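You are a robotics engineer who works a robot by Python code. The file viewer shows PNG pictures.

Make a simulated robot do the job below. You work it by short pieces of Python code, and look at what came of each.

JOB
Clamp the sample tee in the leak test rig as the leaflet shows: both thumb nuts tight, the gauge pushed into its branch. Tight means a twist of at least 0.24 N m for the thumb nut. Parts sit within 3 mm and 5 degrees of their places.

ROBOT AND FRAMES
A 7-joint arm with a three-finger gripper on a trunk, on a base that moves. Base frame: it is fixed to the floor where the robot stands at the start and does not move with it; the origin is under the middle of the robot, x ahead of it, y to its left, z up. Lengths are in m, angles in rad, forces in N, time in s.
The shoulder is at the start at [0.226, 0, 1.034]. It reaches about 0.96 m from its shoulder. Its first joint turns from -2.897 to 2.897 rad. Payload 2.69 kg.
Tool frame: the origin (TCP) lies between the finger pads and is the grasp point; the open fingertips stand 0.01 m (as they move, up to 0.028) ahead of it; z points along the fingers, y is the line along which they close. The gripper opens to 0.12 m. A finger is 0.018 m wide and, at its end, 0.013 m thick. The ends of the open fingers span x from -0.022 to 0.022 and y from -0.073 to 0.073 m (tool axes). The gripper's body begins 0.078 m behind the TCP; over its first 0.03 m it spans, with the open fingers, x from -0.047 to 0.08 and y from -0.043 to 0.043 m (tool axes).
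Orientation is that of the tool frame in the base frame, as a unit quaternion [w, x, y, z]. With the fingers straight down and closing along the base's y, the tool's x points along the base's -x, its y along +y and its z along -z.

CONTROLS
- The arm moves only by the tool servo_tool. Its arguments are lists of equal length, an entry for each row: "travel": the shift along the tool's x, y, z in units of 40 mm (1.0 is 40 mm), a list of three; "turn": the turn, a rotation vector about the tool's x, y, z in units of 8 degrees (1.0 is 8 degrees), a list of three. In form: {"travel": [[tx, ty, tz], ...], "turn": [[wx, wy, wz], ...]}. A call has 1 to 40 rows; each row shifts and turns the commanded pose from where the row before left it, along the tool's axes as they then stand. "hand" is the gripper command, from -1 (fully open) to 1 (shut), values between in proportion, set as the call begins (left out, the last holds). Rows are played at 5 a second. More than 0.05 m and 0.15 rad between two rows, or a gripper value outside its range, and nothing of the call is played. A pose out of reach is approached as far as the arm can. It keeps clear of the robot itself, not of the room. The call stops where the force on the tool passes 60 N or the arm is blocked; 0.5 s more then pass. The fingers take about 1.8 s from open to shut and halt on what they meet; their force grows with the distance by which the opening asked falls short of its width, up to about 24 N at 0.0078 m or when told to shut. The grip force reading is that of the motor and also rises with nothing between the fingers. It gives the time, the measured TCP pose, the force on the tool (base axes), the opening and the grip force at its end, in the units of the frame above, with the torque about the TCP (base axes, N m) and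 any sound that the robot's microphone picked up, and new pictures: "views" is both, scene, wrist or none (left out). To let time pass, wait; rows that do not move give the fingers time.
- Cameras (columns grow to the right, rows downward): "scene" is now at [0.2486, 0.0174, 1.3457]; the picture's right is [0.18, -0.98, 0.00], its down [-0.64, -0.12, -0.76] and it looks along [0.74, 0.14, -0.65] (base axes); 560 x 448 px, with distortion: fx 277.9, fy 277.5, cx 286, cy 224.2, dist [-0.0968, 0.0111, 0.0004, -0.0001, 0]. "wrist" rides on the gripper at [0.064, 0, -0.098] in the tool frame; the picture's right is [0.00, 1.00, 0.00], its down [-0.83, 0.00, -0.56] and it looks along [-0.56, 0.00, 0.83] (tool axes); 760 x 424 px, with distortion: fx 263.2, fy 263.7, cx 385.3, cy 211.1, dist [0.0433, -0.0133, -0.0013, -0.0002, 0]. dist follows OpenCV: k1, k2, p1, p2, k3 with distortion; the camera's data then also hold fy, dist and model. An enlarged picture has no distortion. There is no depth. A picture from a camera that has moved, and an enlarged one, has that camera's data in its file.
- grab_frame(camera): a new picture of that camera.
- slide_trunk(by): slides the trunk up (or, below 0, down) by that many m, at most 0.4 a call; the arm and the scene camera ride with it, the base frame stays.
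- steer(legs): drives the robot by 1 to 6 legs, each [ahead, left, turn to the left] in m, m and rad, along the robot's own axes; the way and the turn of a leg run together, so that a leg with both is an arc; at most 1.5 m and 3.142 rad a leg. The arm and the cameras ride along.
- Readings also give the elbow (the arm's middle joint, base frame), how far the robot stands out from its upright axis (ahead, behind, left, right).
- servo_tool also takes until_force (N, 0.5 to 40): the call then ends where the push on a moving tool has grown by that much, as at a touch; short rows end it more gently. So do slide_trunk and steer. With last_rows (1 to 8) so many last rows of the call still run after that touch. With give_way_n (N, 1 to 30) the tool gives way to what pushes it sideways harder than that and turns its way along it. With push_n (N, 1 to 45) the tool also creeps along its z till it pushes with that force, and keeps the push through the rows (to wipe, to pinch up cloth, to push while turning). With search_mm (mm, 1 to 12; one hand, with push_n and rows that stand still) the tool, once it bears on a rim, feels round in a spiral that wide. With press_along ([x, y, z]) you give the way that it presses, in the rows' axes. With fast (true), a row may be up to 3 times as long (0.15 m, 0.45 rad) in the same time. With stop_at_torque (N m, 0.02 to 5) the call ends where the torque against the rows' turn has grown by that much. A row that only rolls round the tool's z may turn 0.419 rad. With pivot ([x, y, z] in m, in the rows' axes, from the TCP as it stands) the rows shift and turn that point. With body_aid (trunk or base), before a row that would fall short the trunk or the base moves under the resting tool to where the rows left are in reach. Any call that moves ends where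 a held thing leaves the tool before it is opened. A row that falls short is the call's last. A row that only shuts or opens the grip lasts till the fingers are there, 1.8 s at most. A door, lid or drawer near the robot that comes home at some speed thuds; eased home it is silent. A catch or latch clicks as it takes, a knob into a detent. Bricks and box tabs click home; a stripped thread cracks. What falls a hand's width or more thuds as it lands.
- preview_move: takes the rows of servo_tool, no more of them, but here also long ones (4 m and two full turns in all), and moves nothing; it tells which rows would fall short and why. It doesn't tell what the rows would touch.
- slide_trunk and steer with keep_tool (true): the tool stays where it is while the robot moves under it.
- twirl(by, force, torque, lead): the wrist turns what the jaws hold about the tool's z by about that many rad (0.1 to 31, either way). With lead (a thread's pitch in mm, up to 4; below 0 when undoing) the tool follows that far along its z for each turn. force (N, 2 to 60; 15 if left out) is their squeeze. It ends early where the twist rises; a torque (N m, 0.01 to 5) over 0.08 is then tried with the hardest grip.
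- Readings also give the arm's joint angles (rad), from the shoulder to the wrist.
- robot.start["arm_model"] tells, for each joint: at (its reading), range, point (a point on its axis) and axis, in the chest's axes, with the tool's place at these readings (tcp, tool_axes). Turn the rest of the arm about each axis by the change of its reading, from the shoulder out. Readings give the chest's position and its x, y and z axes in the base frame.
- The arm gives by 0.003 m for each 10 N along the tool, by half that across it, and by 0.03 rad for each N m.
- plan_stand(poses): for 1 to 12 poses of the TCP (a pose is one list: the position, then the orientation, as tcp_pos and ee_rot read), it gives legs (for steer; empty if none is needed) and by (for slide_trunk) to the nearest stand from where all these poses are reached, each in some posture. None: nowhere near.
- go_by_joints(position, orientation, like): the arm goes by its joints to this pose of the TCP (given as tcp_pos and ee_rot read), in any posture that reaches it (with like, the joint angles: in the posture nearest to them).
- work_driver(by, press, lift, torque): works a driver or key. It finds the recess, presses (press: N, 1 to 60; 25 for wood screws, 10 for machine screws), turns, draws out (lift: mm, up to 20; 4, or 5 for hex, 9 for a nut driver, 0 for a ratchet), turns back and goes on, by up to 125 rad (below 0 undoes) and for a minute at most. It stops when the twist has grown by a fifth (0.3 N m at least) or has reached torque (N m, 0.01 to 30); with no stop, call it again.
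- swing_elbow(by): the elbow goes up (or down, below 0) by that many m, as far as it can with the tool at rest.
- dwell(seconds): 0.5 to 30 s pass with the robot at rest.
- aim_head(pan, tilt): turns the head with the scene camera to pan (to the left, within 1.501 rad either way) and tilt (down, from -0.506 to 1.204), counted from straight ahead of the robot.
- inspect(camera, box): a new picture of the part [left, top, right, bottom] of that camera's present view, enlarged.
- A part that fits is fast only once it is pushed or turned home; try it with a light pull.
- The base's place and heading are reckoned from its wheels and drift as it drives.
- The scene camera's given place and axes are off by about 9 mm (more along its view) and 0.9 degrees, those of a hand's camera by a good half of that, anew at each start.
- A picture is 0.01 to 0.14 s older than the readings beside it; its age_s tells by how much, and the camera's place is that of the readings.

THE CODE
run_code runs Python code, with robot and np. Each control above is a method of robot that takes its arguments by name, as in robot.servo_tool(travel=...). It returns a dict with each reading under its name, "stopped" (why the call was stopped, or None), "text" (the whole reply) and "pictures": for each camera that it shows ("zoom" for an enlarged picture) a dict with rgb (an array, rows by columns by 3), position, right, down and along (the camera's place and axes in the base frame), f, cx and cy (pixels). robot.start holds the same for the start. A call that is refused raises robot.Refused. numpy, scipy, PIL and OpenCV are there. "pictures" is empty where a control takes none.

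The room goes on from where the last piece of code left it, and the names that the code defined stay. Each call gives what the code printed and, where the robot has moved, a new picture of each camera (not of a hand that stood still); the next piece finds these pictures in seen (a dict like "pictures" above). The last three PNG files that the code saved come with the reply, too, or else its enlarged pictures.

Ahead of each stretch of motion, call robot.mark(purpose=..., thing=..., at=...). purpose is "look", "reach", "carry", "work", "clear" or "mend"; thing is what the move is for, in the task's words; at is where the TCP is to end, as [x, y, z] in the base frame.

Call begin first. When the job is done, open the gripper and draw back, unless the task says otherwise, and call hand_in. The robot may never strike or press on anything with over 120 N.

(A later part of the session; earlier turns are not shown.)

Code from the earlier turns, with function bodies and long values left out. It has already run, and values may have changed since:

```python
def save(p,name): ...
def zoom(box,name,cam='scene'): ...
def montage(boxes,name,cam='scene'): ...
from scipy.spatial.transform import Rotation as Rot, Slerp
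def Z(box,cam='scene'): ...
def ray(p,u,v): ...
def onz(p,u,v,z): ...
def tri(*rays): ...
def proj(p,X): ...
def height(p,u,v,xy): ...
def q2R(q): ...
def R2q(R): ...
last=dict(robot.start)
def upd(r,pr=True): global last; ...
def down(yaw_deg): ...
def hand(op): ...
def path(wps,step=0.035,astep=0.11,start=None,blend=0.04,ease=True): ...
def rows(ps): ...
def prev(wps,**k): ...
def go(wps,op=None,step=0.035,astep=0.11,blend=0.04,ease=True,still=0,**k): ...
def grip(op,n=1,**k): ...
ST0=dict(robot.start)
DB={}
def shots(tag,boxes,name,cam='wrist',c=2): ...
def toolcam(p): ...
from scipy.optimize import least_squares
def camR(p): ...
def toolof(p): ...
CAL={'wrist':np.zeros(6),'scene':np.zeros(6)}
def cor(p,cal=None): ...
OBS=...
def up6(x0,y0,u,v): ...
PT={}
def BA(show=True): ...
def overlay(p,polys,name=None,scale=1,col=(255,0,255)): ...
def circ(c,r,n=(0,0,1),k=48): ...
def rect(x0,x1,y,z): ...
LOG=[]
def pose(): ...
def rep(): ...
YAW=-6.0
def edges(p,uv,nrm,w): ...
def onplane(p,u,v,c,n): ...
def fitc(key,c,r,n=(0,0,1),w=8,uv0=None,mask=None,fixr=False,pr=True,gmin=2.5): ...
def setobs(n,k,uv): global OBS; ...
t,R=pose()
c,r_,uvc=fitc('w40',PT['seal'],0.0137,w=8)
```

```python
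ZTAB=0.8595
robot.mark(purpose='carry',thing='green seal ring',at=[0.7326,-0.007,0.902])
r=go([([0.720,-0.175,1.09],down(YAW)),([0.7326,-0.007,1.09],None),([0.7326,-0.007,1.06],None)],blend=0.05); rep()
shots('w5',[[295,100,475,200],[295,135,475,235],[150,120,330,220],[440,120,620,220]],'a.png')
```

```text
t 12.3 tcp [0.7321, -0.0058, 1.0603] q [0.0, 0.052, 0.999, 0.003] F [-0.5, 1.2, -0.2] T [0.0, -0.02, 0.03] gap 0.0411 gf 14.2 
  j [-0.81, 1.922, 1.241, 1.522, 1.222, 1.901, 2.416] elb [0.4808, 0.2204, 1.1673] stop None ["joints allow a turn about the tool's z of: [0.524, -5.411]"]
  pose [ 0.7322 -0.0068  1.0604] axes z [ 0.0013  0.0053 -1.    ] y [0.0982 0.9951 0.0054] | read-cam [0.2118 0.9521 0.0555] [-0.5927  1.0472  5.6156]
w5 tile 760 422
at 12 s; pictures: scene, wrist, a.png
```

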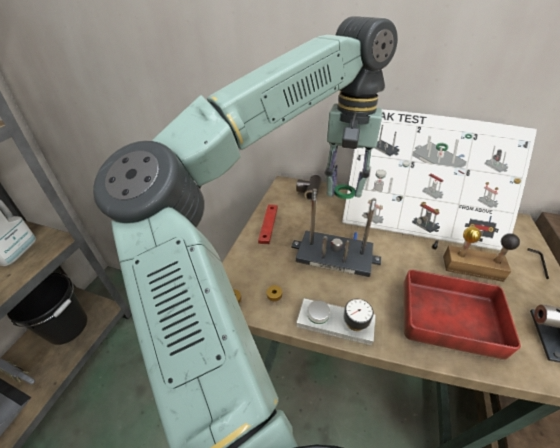

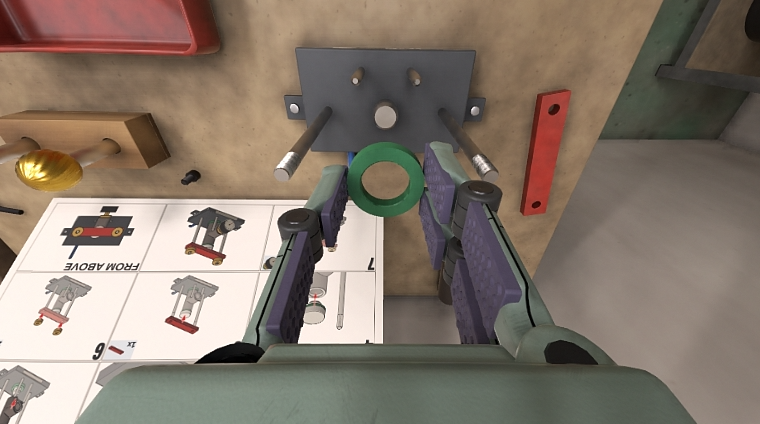

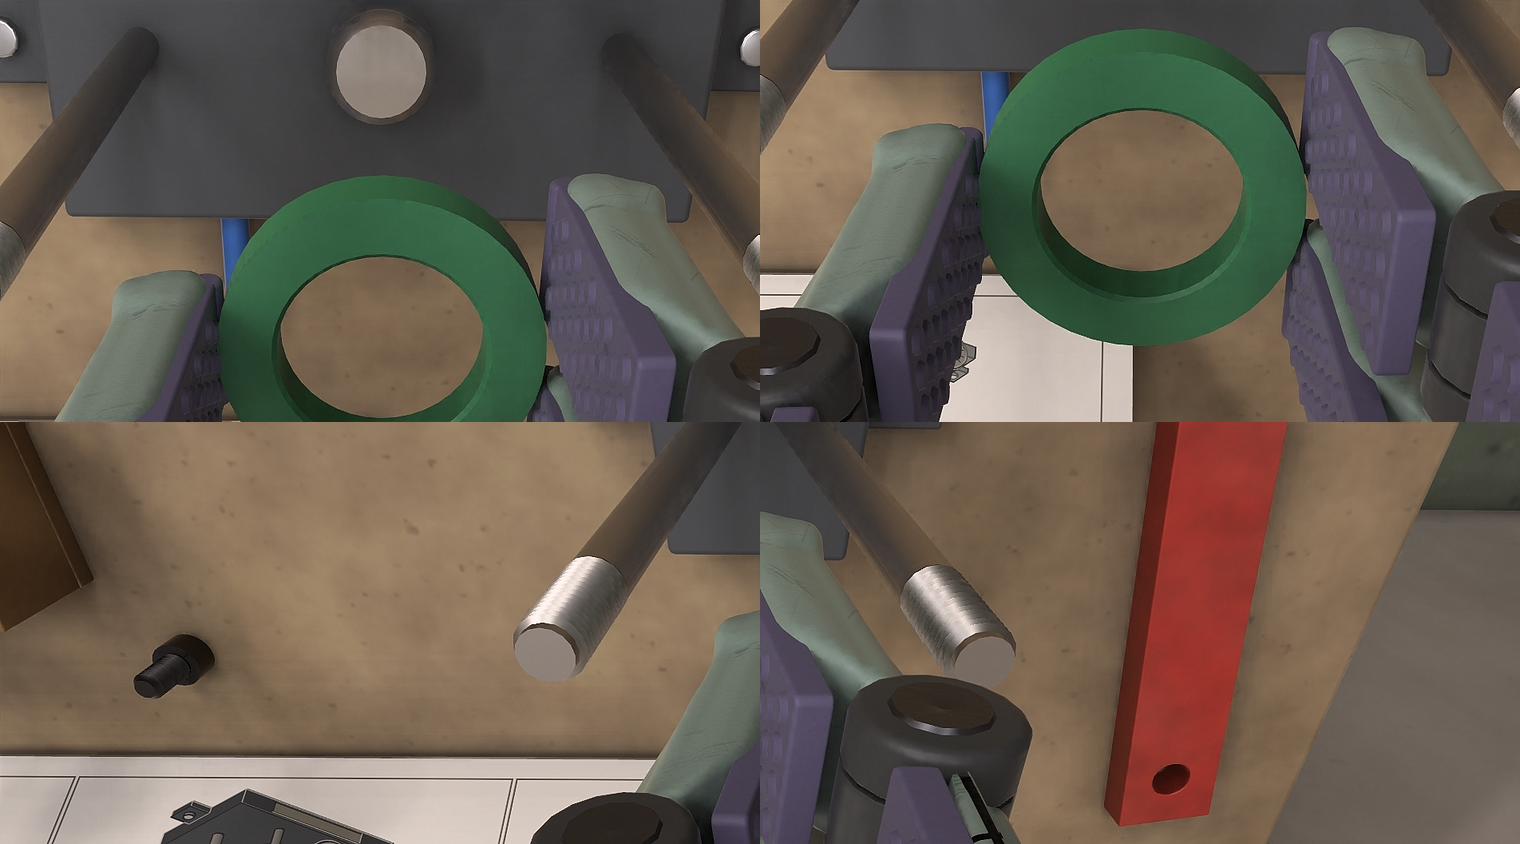

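```python
shots('w6',[[275,35,495,158],[490,75,616,145],[480,165,606,235],[30,190,200,285]],'a.png')
shots('s6',[[285,165,345,213],[325,170,385,218],[245,198,295,248],[285,225,345,273]],'b.png','scene')
def auto(n,keys,r,**k):
    for key in keys:
        c,r_,uvc=fitc(key,PT[n],r,**k); setobs(n,key,uvc)
auto('spig',['w50'],0.0106,w=8)
c,r_,uvc=fitc('w52',PT['studR'],0.003,uv0=(549,233),w=4); setobs('studR','w52',uvc)
c,r_,uvc=fitc('s1b0',PT['studR'],0.003,uv0=(274,133),w=3); setobs('studR','s1b0',uvc)
c,r_,uvc=fitc('w53',PT['studR'],0.003,uv0=(226,239),w=4); setobs('studL','w53',uvc)
c,r_,uvc=fitc('S0tee',PT['studR'],0.003,uv0=(276,232),w=3); setobs('studL','S0tee',uvc)
auto('bh1',['w61','S0bar','w13'],0.005,w=6); auto('bh2',['w62','S0bar','w13'],0.005,w=6)
auto('earR',['w60'],0.0045,w=4)
BA()
```

```text
w6 tile 760 422
s6 tile 560 445
w50 c [ 0.7325 -0.0065  0.8955] r 0.0105 n 121 med 0.00 mm uv [380.8  72.3]
w52 c [ 0.7262 -0.0683  1.0266] r 0.0065 n 24 med 0.07 mm uv [526.8 236.3]
s1b0 c [ 0.7257 -0.0666  1.0266] r 0.0040 n 117 med 0.01 mm uv [274.5 131.5]
Traceback (most recent call last):
  File "code20", line 9, in <module>
    c,r_,uvc=fitc('w53',PT['studR'],0.003,uv0=(226,239),w=4); setobs('studL','w53',uvc)
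             ~~~~^^^^^^^^^^^^^^^^^^^^^^^^^^^^^^^^^^^^^^^^^^^
  File "code15", line 21, in fitc
    X=np.array([onplane(p,u,v,c,n) for u,v in e[ok]])-c; xy=np.stack([X@a,X@b],1)
      ~~~~~~~~~~~~~~~~~~~~~~~~~~~~~~~~~~~~~~~~~~~~~~~^~
ValueError: operands could not be broadcast together with shapes (0,) (3,)
at 12 s; pictures: a.png, b.png
```

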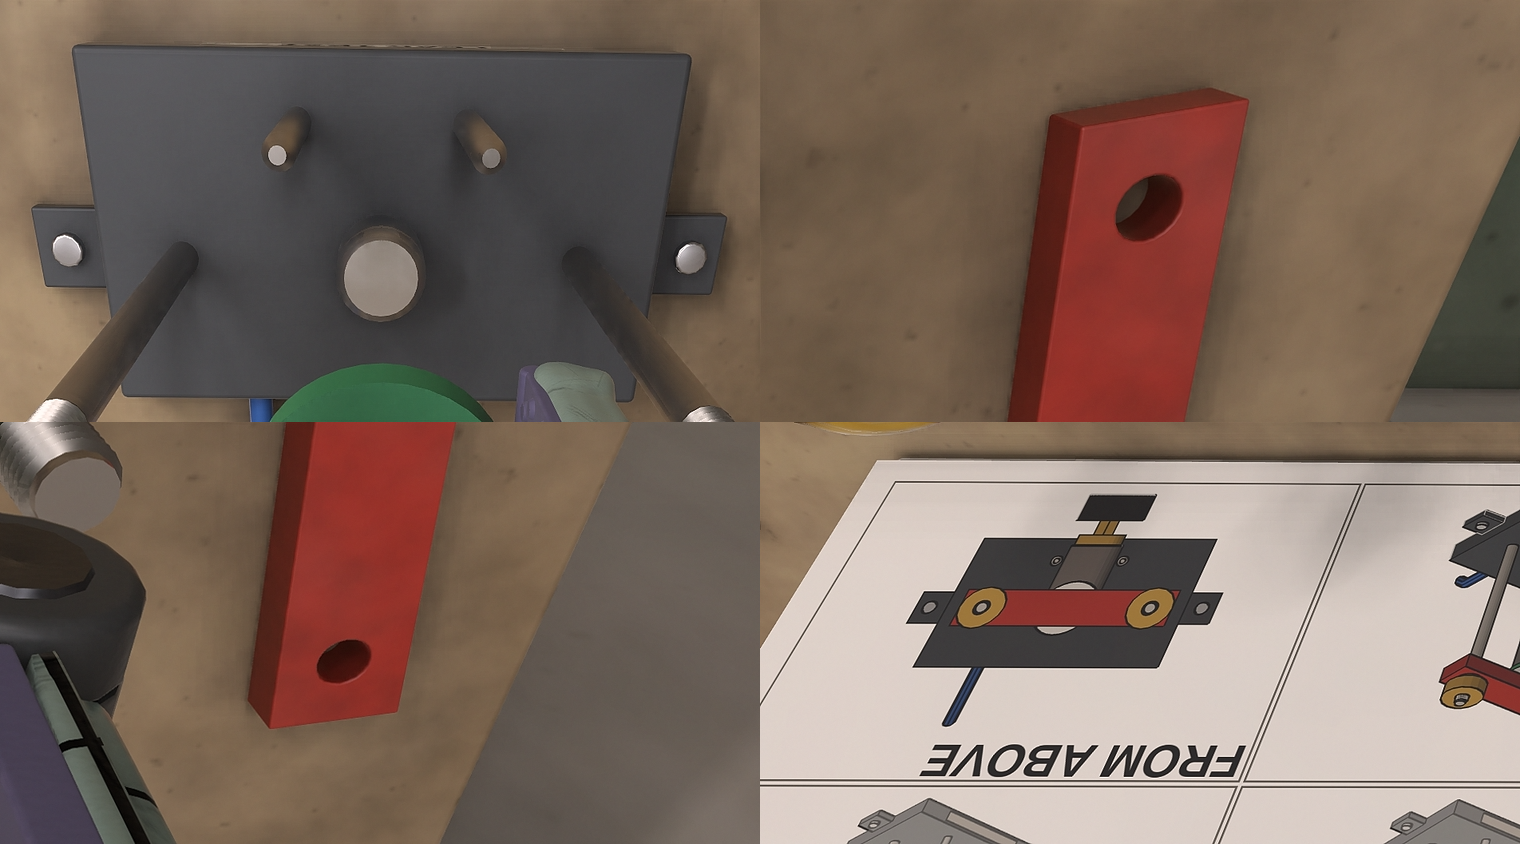

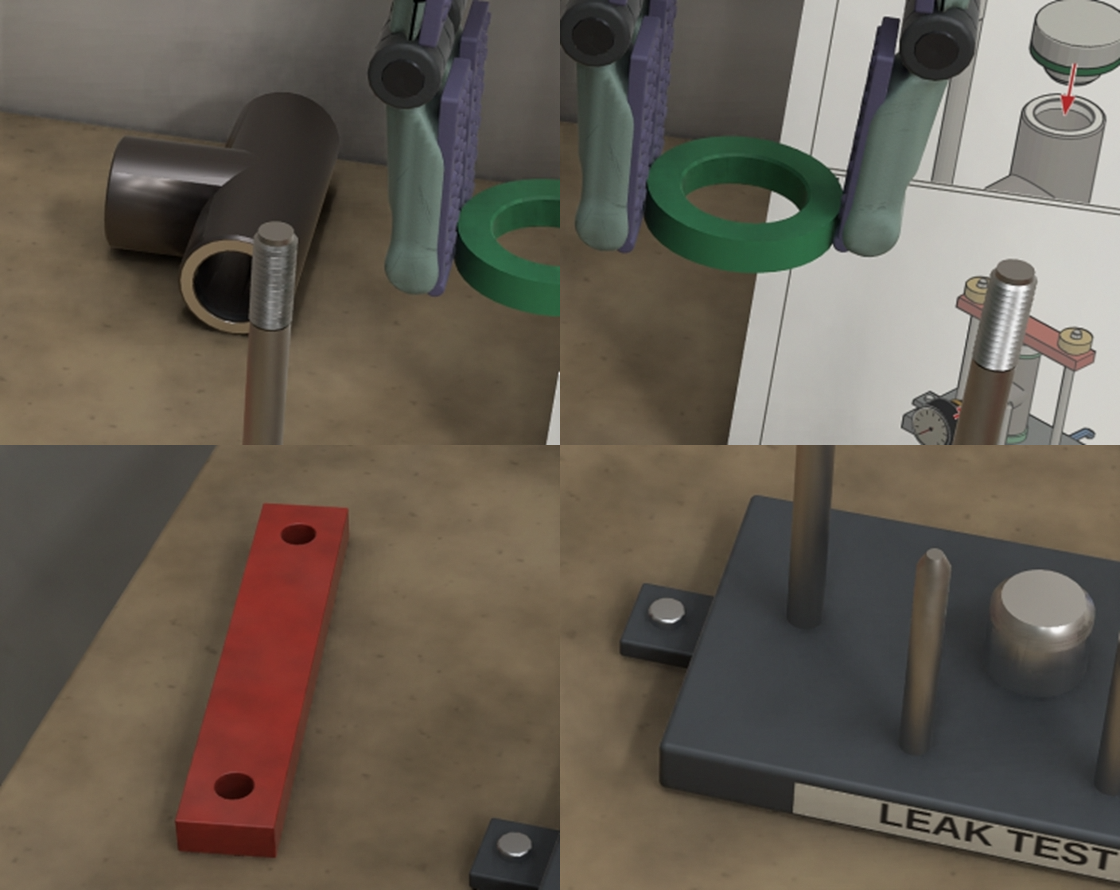

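```python
c,r_,uvc=fitc('w52',PT['studR'],0.004,uv0=(549,233),w=3); setobs('studR','w52',uvc)
c,r_,uvc=fitc('w53',PT['studR'],0.004,uv0=(226,239),w=3); setobs('studL','w53',uvc)
c,r_,uvc=fitc('s60',PT['studR'],0.004,uv0=(276,233),w=3); setobs('studL','s60',uvc)
auto('bh1',['w61','s62','w13'],0.0058,w=6); auto('bh2',['w62','s62','w13'],0.0058,w=6)
auto('earR',['w60'],0.0045,w=4)
setobs('pinR','w60',(277,155)); setobs('pinL','w60',(491,158)); setobs('earL','w60',(691,258)); setobs('earL','s63',(107,165))
OBS=[o for o in OBS if o[0] not in('FL','FR','BL')]
EXTRA=[lambda P:[(P['bh1'][2]-P['bh2'][2])/.0002,(P['pinL'][2]-P['pinR'][2])/.0002,(P['studL'][2]-P['studR'][2])/.0002,(P['earL'][2]-P['earR'][2])/.0002,*(((P['studL']+P['studR'])/2-P['spig'])[:2]/.0002)]]
BA()
t,R=pose()
for dz in (0.020,0.021,0.022):
    c,r_,uvc=fitc('w51',t+R.apply([0,0,dz]),0.021,n=R.apply([0,0,1]),w=10,mask=lambda u,v:v>200); print(R.inv().apply(c-t))
print(np.linalg.norm(PT['studL']-PT['studR']),np.linalg.norm(PT['bh1']-PT['bh2']))
d=PT['studL']-PT['studR']; print(np.degrees(np.arctan2(-d[0],d[1]))); d=PT['earL']-PT['earR']; print(np.degrees(np.arctan2(-d[0],d[1])))
```

```text
w52 c [ 0.7259 -0.0657  1.0266] r 0.0040 n 115 med 0.03 mm uv [544.9 233. ]
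w53 c [0.7387 0.0538 1.0266] r 0.0040 n 100 med 0.03 mm uv [224.1 241.2]
s60 c [0.7381 0.0531 1.0266] r 0.0040 n 117 med 0.01 mm uv [275.7 230.6]
w61 c [0.75   0.171  0.8685] r 0.0057 n 121 med 0.04 mm uv [388.3 207.7]
s62 c [0.7503 0.1711 0.8685] r 0.0056 n 121 med 0.01 mm uv [233.8 340.7]
w13 c [0.7497 0.1704 0.8685] r 0.0056 n 121 med 0.01 mm uv [691.1  67.4]
w62 c [0.8699 0.1792 0.8685] r 0.0056 n 121 med 0.05 mm uv [343.2 239. ]
s62 c [0.8707 0.1798 0.8685] r 0.0056 n 121 med 0.00 mm uv [297.9  89. ]
w13 c [0.8699 0.1789 0.8685] r 0.0055 n 121 med 0.01 mm uv [563.7 255. ]
w60 c [ 0.7221 -0.1034  0.8665] r 0.0045 n 121 med 0.08 mm uv [ 66.5 250.5]
{'wrist': array([ 0.0002,  0.0004, -0.0068,  0.0046, -0.0009, -0.0045]), 'scene': array([-0.0048,  0.0044,  0.0102,  0.0177, -0.0011,  0.0089])} 
sd [0.0002 0.0004 0.001  0.0011 0.0012 0.0006 0.0014 0.0014 0.0013 0.0019 0.0022 0.0013] 
 [0.013  0.0088 0.0455 0.     0.002 ] {0.0647: 0.026, 0.12: 0.0102} cost 22.0037942126071
bh1 [0.7495 0.1711 0.8689] [0.0007 0.0005 0.0012]
bh2 [0.8696 0.1793 0.8688] [0.0008 0.0005 0.0012]
bolt [ 0.5272 -0.4226  0.8692] [0.001  0.0005 0.0013]
earL [0.7425 0.0899 0.8664] [0.0006 0.0004 0.0011]
earR [ 0.7223 -0.1032  0.8664] [0.0005 0.0003 0.0011]
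gauge [ 0.5413 -0.0512  0.9157] [0.0007 0.0005 0.0011]
nut1 [0.5855 0.1111 0.873 ] [0.0008 0.0006 0.0012]
pinL [0.6981 0.0216 0.9366] [0.0006 0.0003 0.001 ]
pinR [ 0.693  -0.0261  0.9366] [0.0006 0.0003 0.001 ]
seal [ 0.7202 -0.1808  0.8651] [0.0007 0.0003 0.0014]
spig [ 0.7325 -0.0062  0.8953] [0.0005 0.0003 0.001 ]
studL [0.7388 0.0538 1.0263] [0.0006 0.0003 0.001 ]
studR [ 0.726  -0.0659  1.0264] [0.0006 0.0003 0.001 ]
teeN [0.9392 0.0791 0.8762] [0.0012 0.0007 0.0013]
w51 c [ 0.7304 -0.0064  1.0403] r 0.0205 n 58 med 0.02 mm uv [381.2 210.3]
[0.0019 0.     0.02  ]
w51 c [ 0.7309 -0.0065  1.0394] r 0.0207 n 58 med 0.02 mm uv [381.2 210.4]
[0.0013 0.     0.021 ]
w51 c [ 0.7315 -0.0065  1.0384] r 0.0209 n 58 med 0.03 mm uv [381.2 210.4]
[0.0008 0.     0.022 ]
0.1203294650807138 0.12028828445226392
-6.108522728690559
-5.986261057075509
at 12 s; pictures: none, as the robot has not moved
```

```python
YAW=-6.05
r=go([([0.7333,-0.0063,0.930],down(YAW))],step=0.025); rep()
shots('w7',[[295,120,475,220]],'a.png')
shots('s7',[[305,215,375,271]],'b.png','scene')
```

```text
t 14.3 tcp [0.7343, -0.0077, 0.9286] q [-0.001, 0.055, 0.999, -0.001] F [0.1, 0.6, 0.1] T [0.03, 0.01, 0.04] gap 0.0411 gf 13.9 
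  j [-0.862, 1.742, 1.386, 1.714, 1.37, 1.728, 2.365] elb [0.4837, 0.2451, 1.1053] stop None ["joints allow a turn about the tool's z of: [0.524, -5.411]"]
  pose [ 0.7317 -0.0073  0.9291] axes z [-0.003 -0.003 -1.   ] y [ 0.1045  0.9945 -0.0033] | read-cam [-2.68   -0.1395  0.5201] [-1.1763 -0.8177  5.2999]
w7 tile 760 422
s7 tile 560 445
at 14 s; pictures: scene, wrist, a.png, b.png
```

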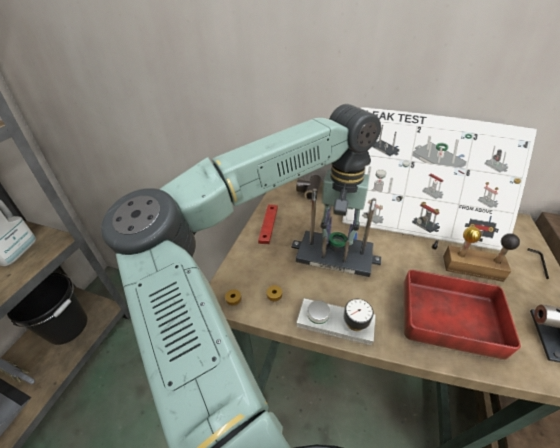

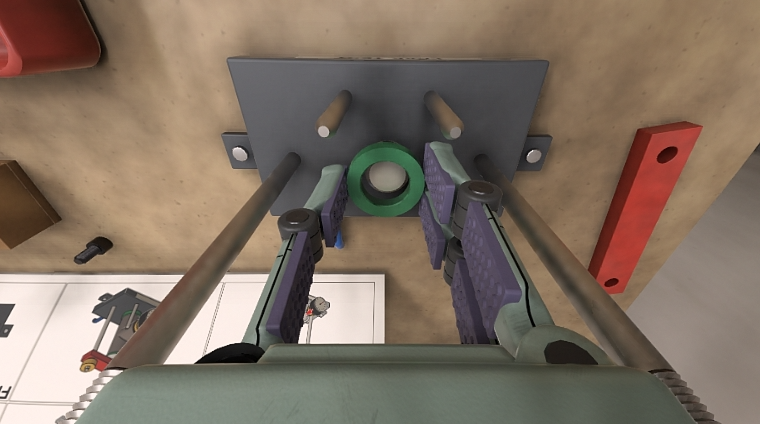

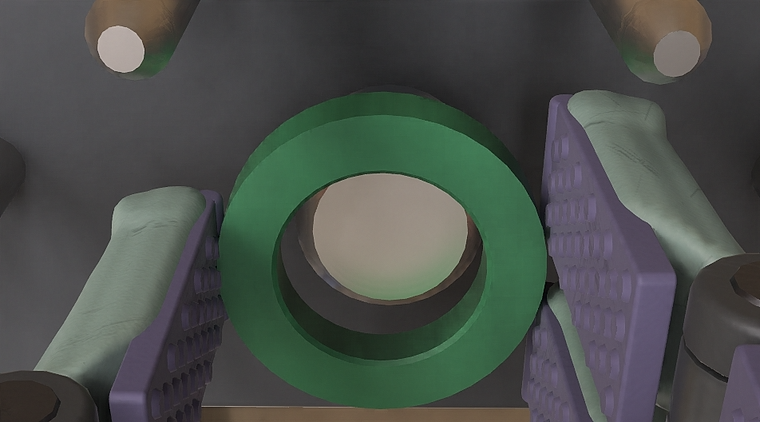

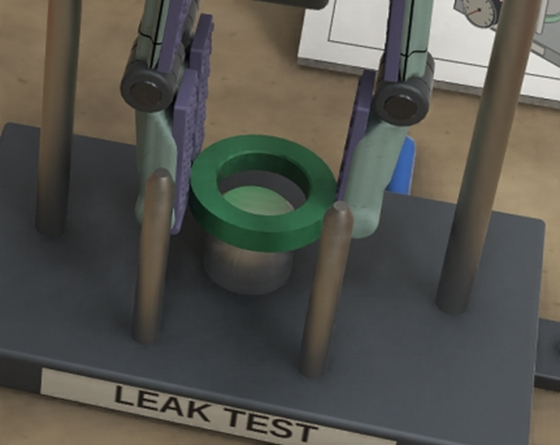

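```python
t,R=pose()
c,r_,uvc=fitc('w70',PT['spig'],0.0105,w=6,mask=lambda u,v:v>215); setobs('spig','w70',uvc)
auto('pinR',['w70'],0.002,w=6); auto('pinL',['w70'],0.002,w=6)
c,r_,uv1=fitc('w70',t+R.apply([0.0008,0,.022]),0.021,w=6,mask=lambda u,v:v>240)
c,r_,uv2=fitc('s70',t+R.apply([0.0008,0,.022]),0.021,w=6,mask=lambda u,v:v<190)
BA(False); print(CAL, PT['spig'])
X,e=tri(ray(cor(DB['w70']),*uv1),ray(cor(DB['s70']),*uv2)); print(X,e,R.inv().apply(X-t))
```

```text
w70 c [ 0.7316 -0.0062  0.8953] r 0.0105 n 44 med 0.07 mm uv [389.9 237.3]
w70 c [ 0.6924 -0.0258  0.9366] r 0.0020 n 23 med 0.07 mm uv [122.4  60.3]
w70 c [0.6976 0.0217 0.9366] r 0.0019 n 18 med 0.07 mm uv [670.7  65.4]
w70 c [ 0.7308 -0.0072  0.9071] r 0.0209 n 61 med 0.03 mm uv [381.  273.3]
s70 c [ 0.732  -0.0076  0.9071] r 0.0211 n 58 med 0.01 mm uv [262.7 182.1]
{'wrist': array([ 0.0002,  0.0005, -0.0068,  0.0054, -0.0005, -0.0047]), 'scene': array([-0.0046,  0.0044,  0.0098,  0.0175, -0.0015,  0.0088])} [ 0.7323 -0.0062  0.8952]
[ 0.7299 -0.0073  0.9088] [0.0001, 0.0001] [ 0.0017 -0.0001  0.0203]
at 14 s; pictures: none, as the robot has not moved
```

```python
setobs('pinR','w70',(121,49)); setobs('pinL','w70',(677,53))
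r=go([([0.7333,-0.0062,0.925],None),([0.7333,-0.0062,0.897],None)],step=0.003,blend=0.002,ease=False,until_force=5); rep()
shots('w8',[[295,120,475,220]],'a.png')
shots('s8',[[305,215,375,271]],'b.png','scene')
```

```text
t 15.9 tcp [0.7348, -0.0063, 0.9189] q [-0.001, 0.055, 0.999, 0.0] F [0.5, 0.9, 0.5] T [0.02, 0.02, 0.04] gap 0.0411 gf 14.0 
  j [-0.864, 1.731, 1.398, 1.721, 1.382, 1.716, 2.365] elb [0.4827, 0.2475, 1.0973] stop stopped in row 6: the force on the tool changed by as much as was asked; the commanded pose now lies on the row's line, as far along as the tool got ["joints allow a turn about the tool's z of: [0.524, -5.411]", "stopped in row 6: the force on the tool changed by as much as was asked; the commanded pose now lies on the row's line, as far along as the tool got"]
  pose [ 0.7346 -0.0073  0.9197] axes z [-0.0047  0.0014 -1.    ] y [0.1014 0.9949 0.0009] | read-cam [-0.1008  0.9659  0.7911] [ 0.9657 -2.8577  8.4749]
w8 tile 760 422
s8 tile 560 445
at 16 s; pictures: scene, wrist, a.png, b.png
```

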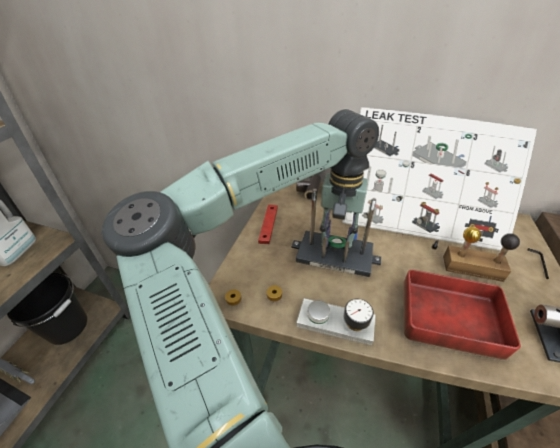

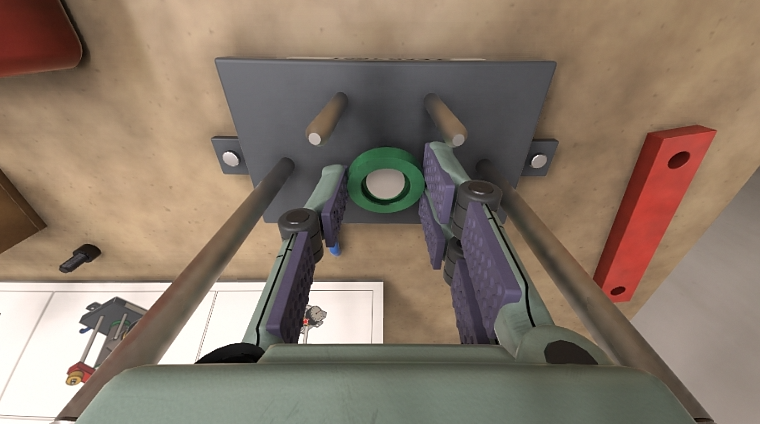

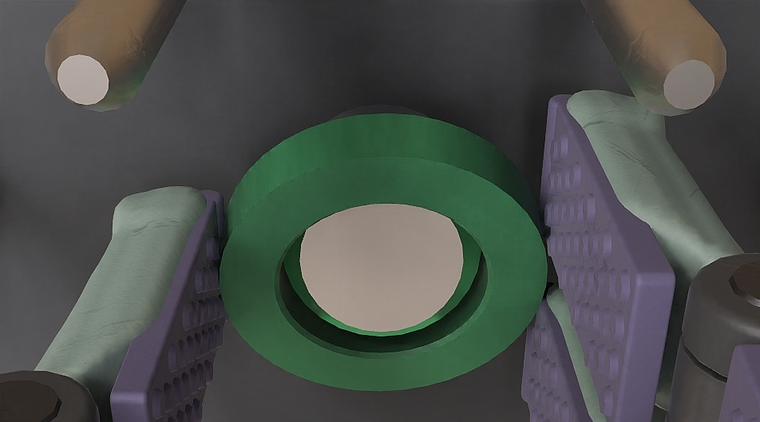

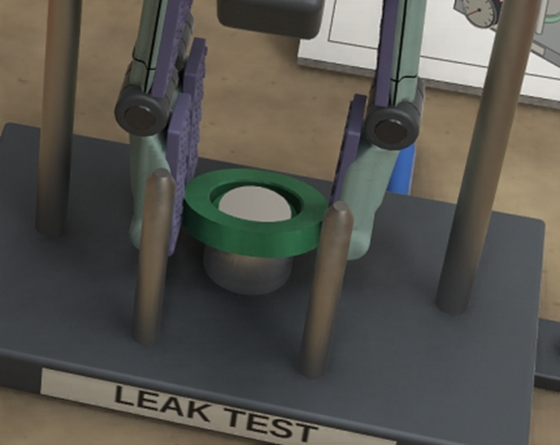

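```python
t,R=pose()
c,r_,uvc=fitc('w80',PT['spig'],0.0105,w=10,mask=lambda u,v:v>235); setobs('spig','w80',uvc)
setobs('pinR','w80',(83,80)); setobs('pinL','w80',(689,84))
# seal top face from hand-picked outline points in both cameras
ptsW=[(220,272),(547,272),(383,390),(383,157),(260,352),(505,353)]; ptsS=[(185,195),(327,207),(258,231),(250,168)]
def f(x):
    n=Rot.from_rotvec([x[3],x[4],0]).apply([0,0,1]); o=[]
    for k,P in(('w80',ptsW),('s80',ptsS)):
        for u,v in P: o.append(np.linalg.norm(onplane(cor(DB[k]),u,v,x[:3],n)-x[:3])-0.0209)
    return np.array(o)*1000
s=least_squares(f,np.r_[t-[0,0,.021],0,0.2],x_scale=[.001]*3+[.05]*2); print(s.x,np.degrees(s.x[3:]),s.fun)
p=cor(DB['s1b3']); z=PT['spig'][2]-0.006; print('spigot dia',np.linalg.norm(onz(p,216,183,z)-onz(p,330,187,z)))
p=cor(DB['w50']); print(np.linalg.norm(onz(p,329,68,z)-onz(p,434,68,z)))
p=cor(DB['w30']); print('seal bore',np.linalg.norm(onz(p,277,228,.8655)-onz(p,484,228,.8655)))
```

```text
w80 c [ 0.7332 -0.0071  0.8952] r 0.0105 n 74 med 0.01 mm uv [381.1 260.9]
[ 0.7365 -0.0068  0.8961  0.0029  0.2865] [ 0.1646 16.4137] [ 0.4465 -0.1127 -0.1059  0.0353  0.2767  0.3358  0.1596 -0.3831 -0.0002 -0.1014]
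spigot dia 0.02625351381109392
0.02509095544965082
seal bore 0.026318986377814407
at 16 s; pictures: none, as the robot has not moved
```

```python
def rel(ds,Rn=None,**k):
    t,R=pose()
    return go([(t+np.array(d),Rn) for d in ds],**k)
robot.mark(purpose='mend',thing='green seal ring',at=[0.7322,-0.0063,0.903])
r=rel([[-0.002,0,0.0003]],op=0.040,still=2)
r=rel([[0,0,-0.02]],step=0.003,ease=False,until_force=6); rep()
shots('w9',[[295,120,475,220]],'a.png')
shots('s9',[[305,215,375,271]],'b.png','scene')
```

```text
t 16.6 tcp [0.7334, -0.0061, 0.9194] q [-0.001, 0.053, 0.999, -0.001] F [0.7, 0.2, 0.1] T [-0.02, -0.07, -0.01] gap 0.0411 gf 3.7 
  j [-0.867, 1.731, 1.398, 1.726, 1.384, 1.716, 2.361] elb [0.4805, 0.2479, 1.0969] stop None ['mean force: [1.04, -0.22, -0.23]', "joints allow a turn about the tool's z of: [0.524, -5.411]"]
t 18.8 tcp [0.7317, -0.006, 0.9046] q [-0.001, 0.055, 0.998, 0.0] F [0.2, 0.0, 0.3] T [0.04, -0.03, -0.02] gap 0.0411 gf 3.5 
  j [-0.869, 1.712, 1.421, 1.742, 1.405, 1.695, 2.356] elb [0.4843, 0.2506, 1.0907] stop stopped in row 7: the force on the tool changed by as much as was asked; the commanded pose now lies on the row's line, as far along as the tool got ["joints allow a turn about the tool's z of: [0.524, -5.411]", "stopped in row 7: the force on the tool changed by as much as was asked; the commanded pose now lies on the row's line, as far along as the tool got"]
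  pose [ 0.7319 -0.0078  0.9037] axes z [-0.0029  0.0003 -1.    ] y [ 0.1025  0.9947 -0.    ] | read-cam [ 0.3718  1.803  -0.8824] [ 0.0826 -0.8745  7.4386]
w9 tile 760 422
s9 tile 560 445
at 19 s; pictures: scene, wrist, a.png, b.png
```

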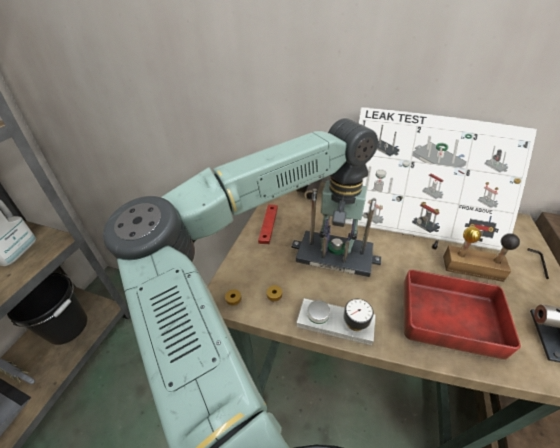

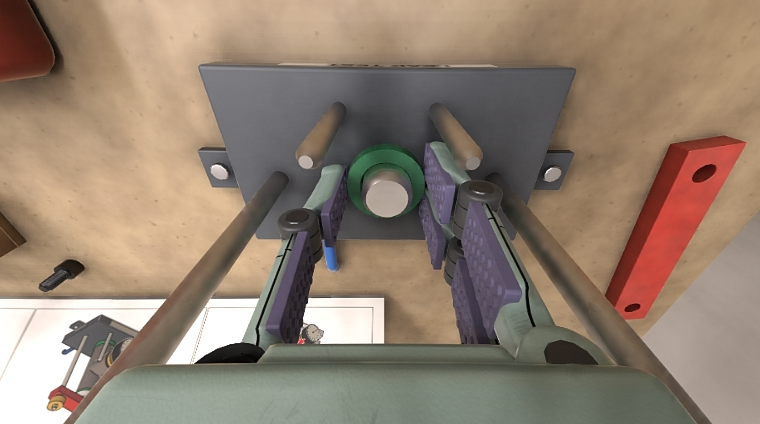

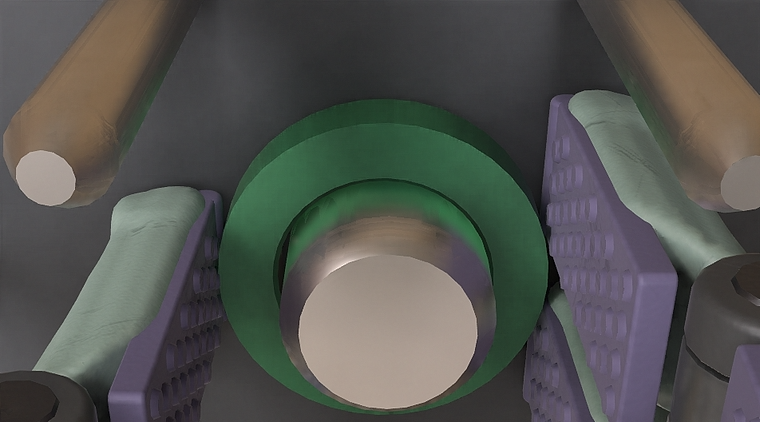

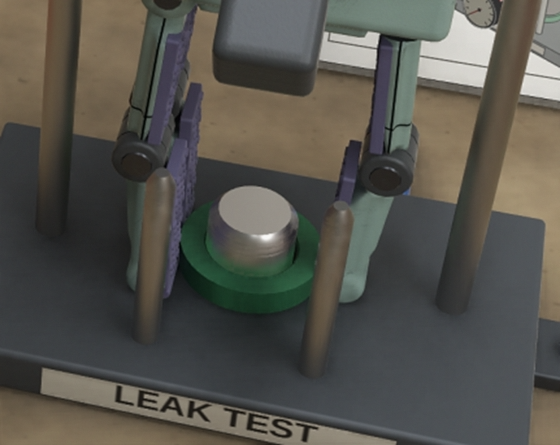

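```python
c,r_,uvc=fitc('w90',PT['spig'],0.0105,uv0=(388,332),w=6); setobs('spig','w90',uvc); setobs('pinR','w90',(46,178))
print(np.mean(LOG,0)*1000,np.std(LOG,0)*1000)
def teepolys(c,run,br,r=0.0177,h=0.045,b=0.05):
    c=np.array(c);run=np.array(run,float);br=np.array(br,float)
    return [circ(c-run*h,r,run),circ(c-run*h,0.0132,run),circ(c+run*h,r,run),circ(c+br*b,r,br),circ(c+br*r,r,br),[c-run*h,c+run*h],[c,c+br*b]]
a=np.radians(-6); run=np.array([np.cos(a),np.sin(a),0]); br=np.array([-np.sin(a),np.cos(a),0])
c,r_,uvc=fitc('w32',PT['teeN'],0.0132,n=run,uv0=(440,228),w=8)
c,r_,uvc=fitc('s60',PT['teeN'],0.0132,n=run,w=5,mask=lambda u,v:u<245)
tc=PT['teeN']+run*0.045
P=teepolys(tc,run,br)
overlay(DB['s60'],P,'a.png',2); overlay(DB['w32'],P,'b.png',2); overlay(DB['w13'],P,'c.png',2)
```

```text
w90 c [ 0.7321 -0.007   0.8952] r 0.0105 n 117 med 0.03 mm uv [387.5 334.8]
[-0.3917  0.8866 -0.0451  0.3129 -0.8373  5.8898] [0.9146 0.7527 0.7318 1.0229 1.1022 1.4535]
w32 c [0.9391 0.0793 0.8757] r 0.0141 n 120 med 0.11 mm uv [448.2 232.4]
s60 c [0.939  0.079  0.8758] r 0.0137 n 71 med 0.09 mm uv [233.8 286.7]
at 19 s; pictures: a.png, b.png, c.png
```

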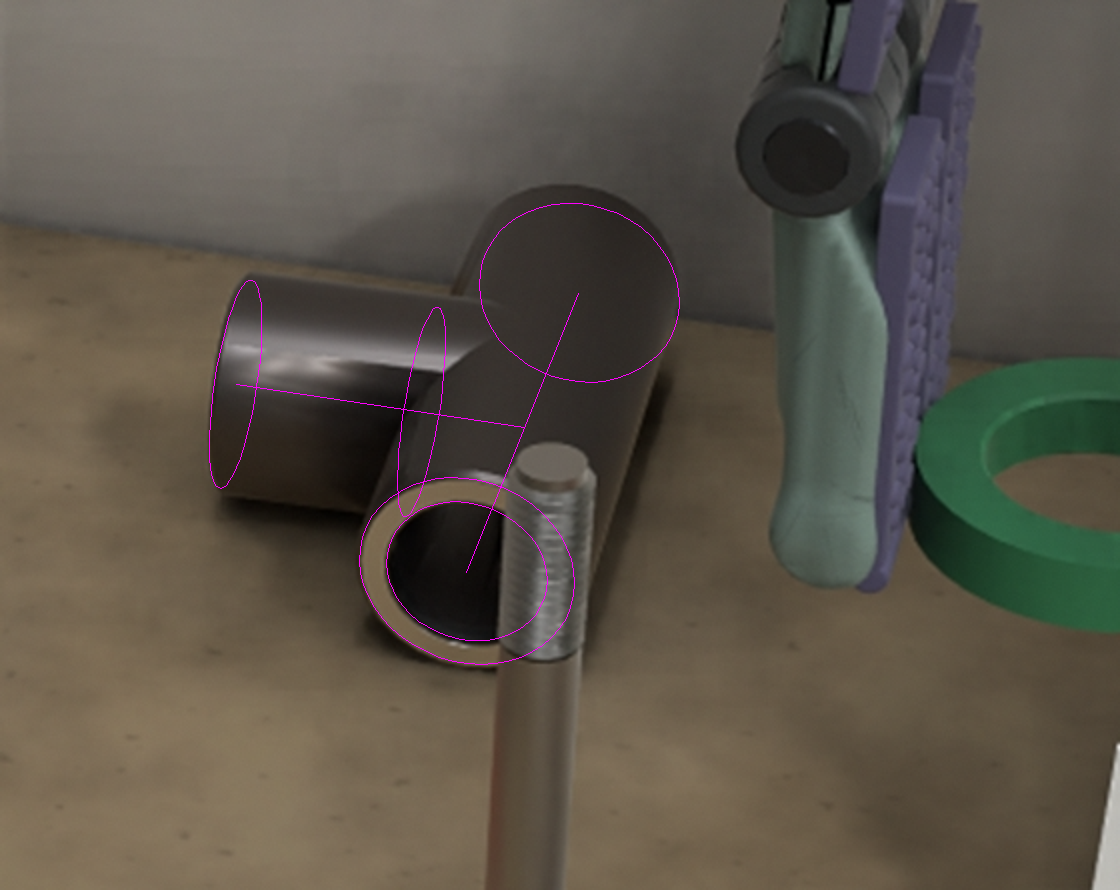

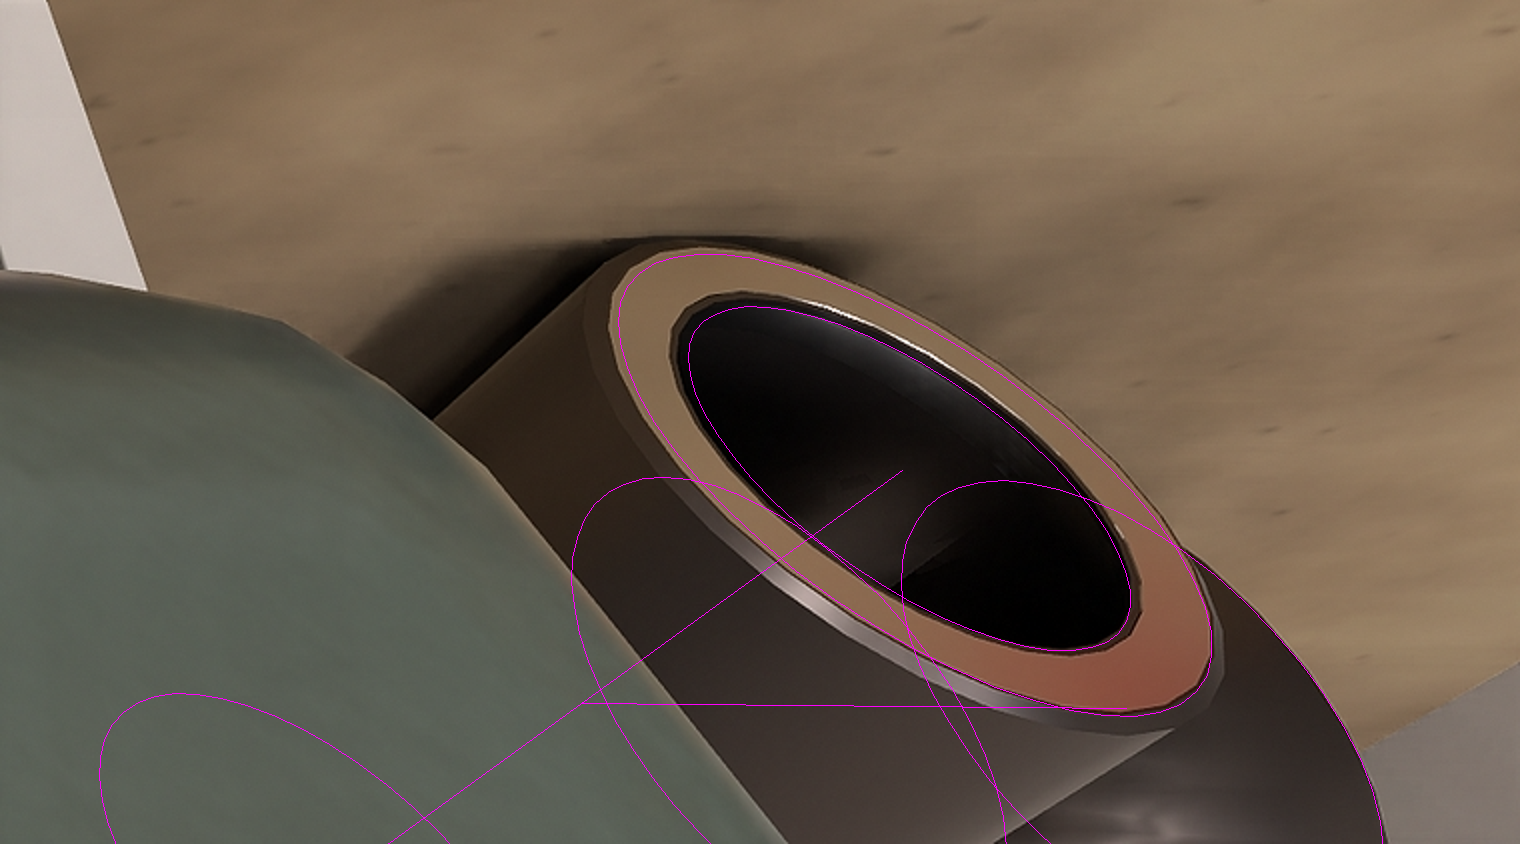

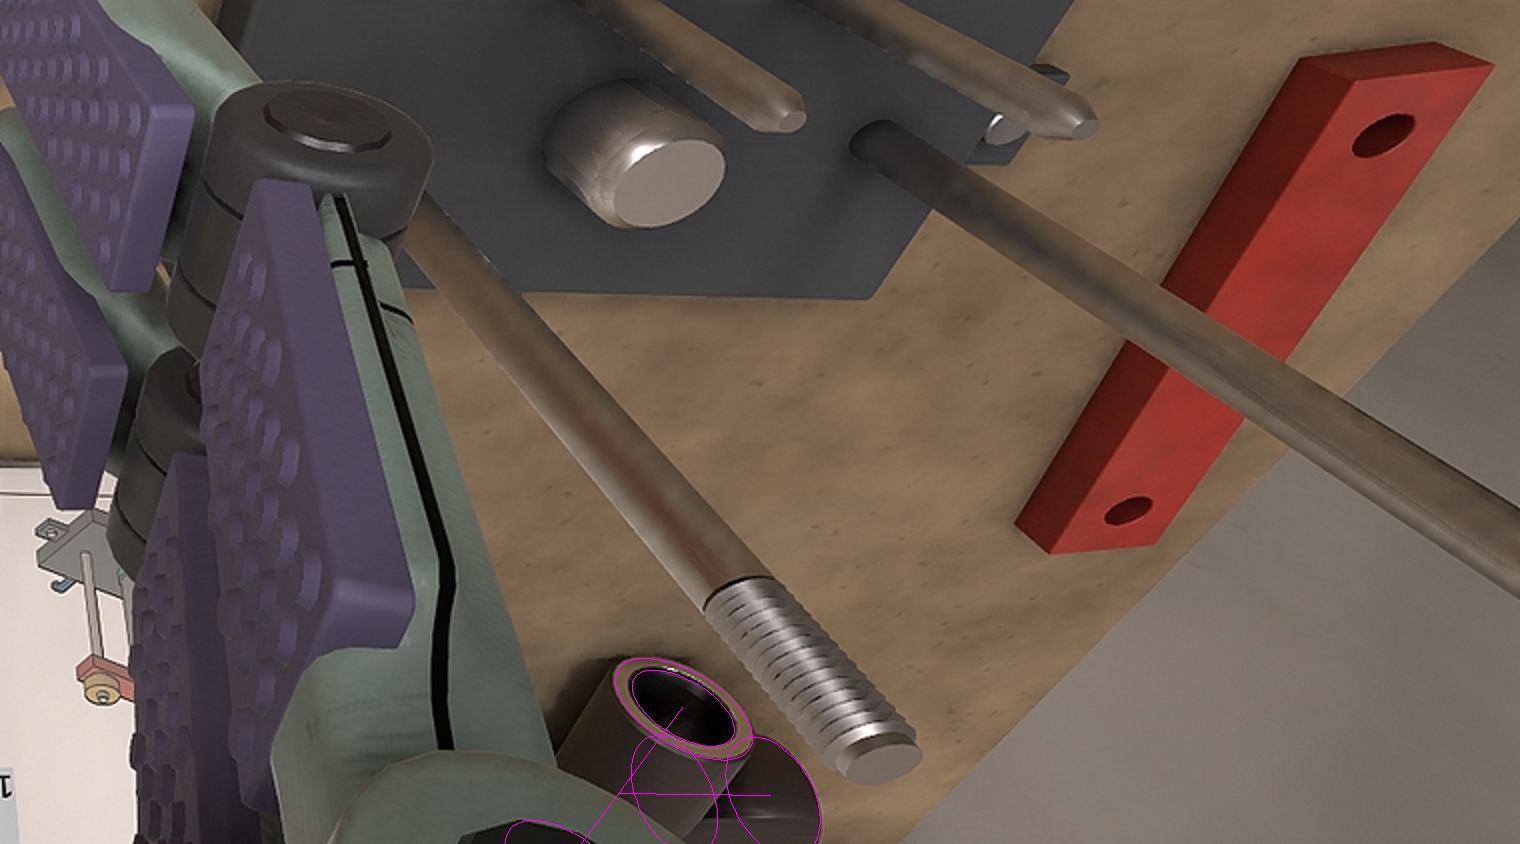

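```python
AM=ST0['arm_model']; AQ=np.array(AM['at']); AP=np.array(AM['point']); AA=np.array(AM['axis']); AA/=np.linalg.norm(AA,axis=1)[:,None]; AR=np.array(AM['range'])
def FK(q):
    R=np.eye(3); t=np.zeros(3); pts=[]
    for i in range(7):
        pts.append(R@AP[i]+t); Ri=Rot.from_rotvec(AA[i]*(q[i]-AQ[i])).as_matrix(); t=R@(AP[i]-Ri@AP[i])+t; R=R@Ri
    return R@np.array(AM['tcp'])+t, R@np.array(AM['tool_axes']).T, np.array(pts)
def IK(p,R,q0,chest):
    def f(q):
        t,Rm,_=FK(q); return np.r_[(t+chest-p)*100,Rot.from_matrix(R.as_matrix().T@Rm).as_rotvec()*30,(q-q0)*0.3]
    s=least_squares(f,np.clip(q0,AR[:,0]+.031,AR[:,1]-.031),bounds=(AR[:,0]+.03,AR[:,1]-.03)); return s.x,np.linalg.norm(s.fun[:6])
def sim(wps,chest,q0=None,start=None,every=3):
    q=np.array(q0 if q0 is not None else last['joint angles']); ps=path(wps,start=start,ease=False)
    for i,(p,R) in enumerate(ps):
        q,e=IK(p,R,q,np.array(chest))
        if i%every==0 or i==len(ps)-1 or e>0.1: print(i,p.round(3),q.round(2),'elb',(FK(q)[2][3]+chest).round(2),'err %.2f'%e)
    return q
def frame(y,z):
    y=np.array(y,float); y/=np.linalg.norm(y); z=np.array(z,float); z-=y*(y@z); z/=np.linalg.norm(z); return Rot.from_matrix(np.stack([np.cross(y,z),y,z],1))
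UP=np.array([0,0,1.])
def axes(yaw): a=np.radians(yaw); return np.array([np.cos(a),np.sin(a),0]),np.array([-np.sin(a),np.cos(a),0])
ex,ey=axes(YAW); th=np.radians(10)
run,br=axes(-3); tc=PT['teeN']+run*0.047
Rp=frame(br,-UP*np.cos(th)+run*np.sin(th)); Pp=tc+br*0.0145-Rp.apply([0,0,0.011])
Rl=frame(-ex,-ey*np.cos(th)-UP*np.sin(th)); Pl=np.array([0.7323,-0.0063,0.927])-ex*0.0145-Rl.apply([0,0,0.011])
print(Pp,Pl,np.degrees((Rp.inv()*Rl).magnitude()))
print(robot.plan_stand(poses=[list(Pp)+R2q(Rp),list(Pp+[0,0,.1])+R2q(Rp),list(Pl)+R2q(Rl)])['text'])
for dx in (0.10,):
    D=np.array([dx,0,0]); t,R=pose()
    wps=[(t+[0,0,.17]+D,R),(Pp+[-.02,0,.12],Rp),(Pp,Rp),(Pp+[-.02,0,.1],Rp),(Pl+ey*0.1+[0,0,.1],Rl),(Pl+[0,0,.05],Rl),(Pl,Rl)]
    sim(wps,np.array([0.126,0,1.034])+D,start=(t+D,R))
    prev([(p-D,R) for p,R in wps],step=0.06,astep=0.2,ease=False)
```

```text
[0.9849 0.0914 0.8869] [0.719  0.006  0.9289] 118.25498438647602
legs: [[0.225, 0.0, 0.0]]
by: 0.0
0 [ 0.832 -0.008  0.904] [-0.87  1.71  1.42  1.74  1.4   1.69  2.35] elb [0.58 0.25 1.09] err 0.00
3 [ 0.832 -0.008  1.008] [-0.83  1.85  1.29  1.62  1.27  1.83  2.38] elb [0.58 0.23 1.14] err 0.00
6 [0.861 0.014 1.059] [-0.8   1.91  1.26  1.44  1.28  1.88  2.49] elb [0.58 0.22 1.16] err 0.00
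9 [0.938 0.071 1.02 ] [-0.78  1.85  1.34  1.26  1.44  1.75  2.68] elb [0.59 0.22 1.14] err 0.00
12 [0.976 0.091 0.939] [-0.77  1.73  1.42  1.22  1.54  1.61  2.73] elb [0.6  0.22 1.1 ] err 0.00
15 [0.975 0.091 0.937] [-0.77  1.73  1.42  1.22  1.54  1.6   2.73] elb [0.6  0.22 1.1 ] err 0.00
18 [0.946 0.093 0.99 ] [-0.78  1.79  1.35  1.16  1.4   1.75  2.66] elb [0.6  0.22 1.12] err 0.00
21 [0.908 0.095 0.997] [-0.8   1.76  1.31  1.09  1.23  1.88  2.48] elb [0.6  0.23 1.11] err 0.00
24 [0.871 0.097 1.004] [-0.86  1.7   1.27  1.08  1.04  1.96  2.24] elb [0.58 0.25 1.09] err 0.00
27 [0.834 0.099 1.01 ] [-0.97  1.63  1.24  1.15  0.83  1.96  1.97] elb [0.56 0.28 1.07] err 0.00
30 [0.796 0.101 1.017] [-1.11  1.54  1.23  1.29  0.63  1.88  1.69] elb [0.52 0.31 1.03] err 0.00
33 [0.759 0.104 1.024] [-1.28  1.44  1.25  1.47  0.47  1.74  1.44] elb [0.46 0.33 1.  ] err 0.00
36 [0.728 0.083 1.017] [-1.44  1.35  1.3   1.69  0.4   1.54  1.28] elb [0.41 0.35 0.96] err 0.00
39 [0.719 0.009 0.962] [-1.45  1.25  1.41  1.88  0.5   1.36  1.29] elb [0.4  0.34 0.93] err 0.00
40 [0.719 0.006 0.929] [-1.46  1.21  1.47  1.87  0.54  1.35  1.33] elb [0.4  0.33 0.91] err 0.00
23 rows
every row is in reach
at 19 s; pictures: scene, wrist
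```

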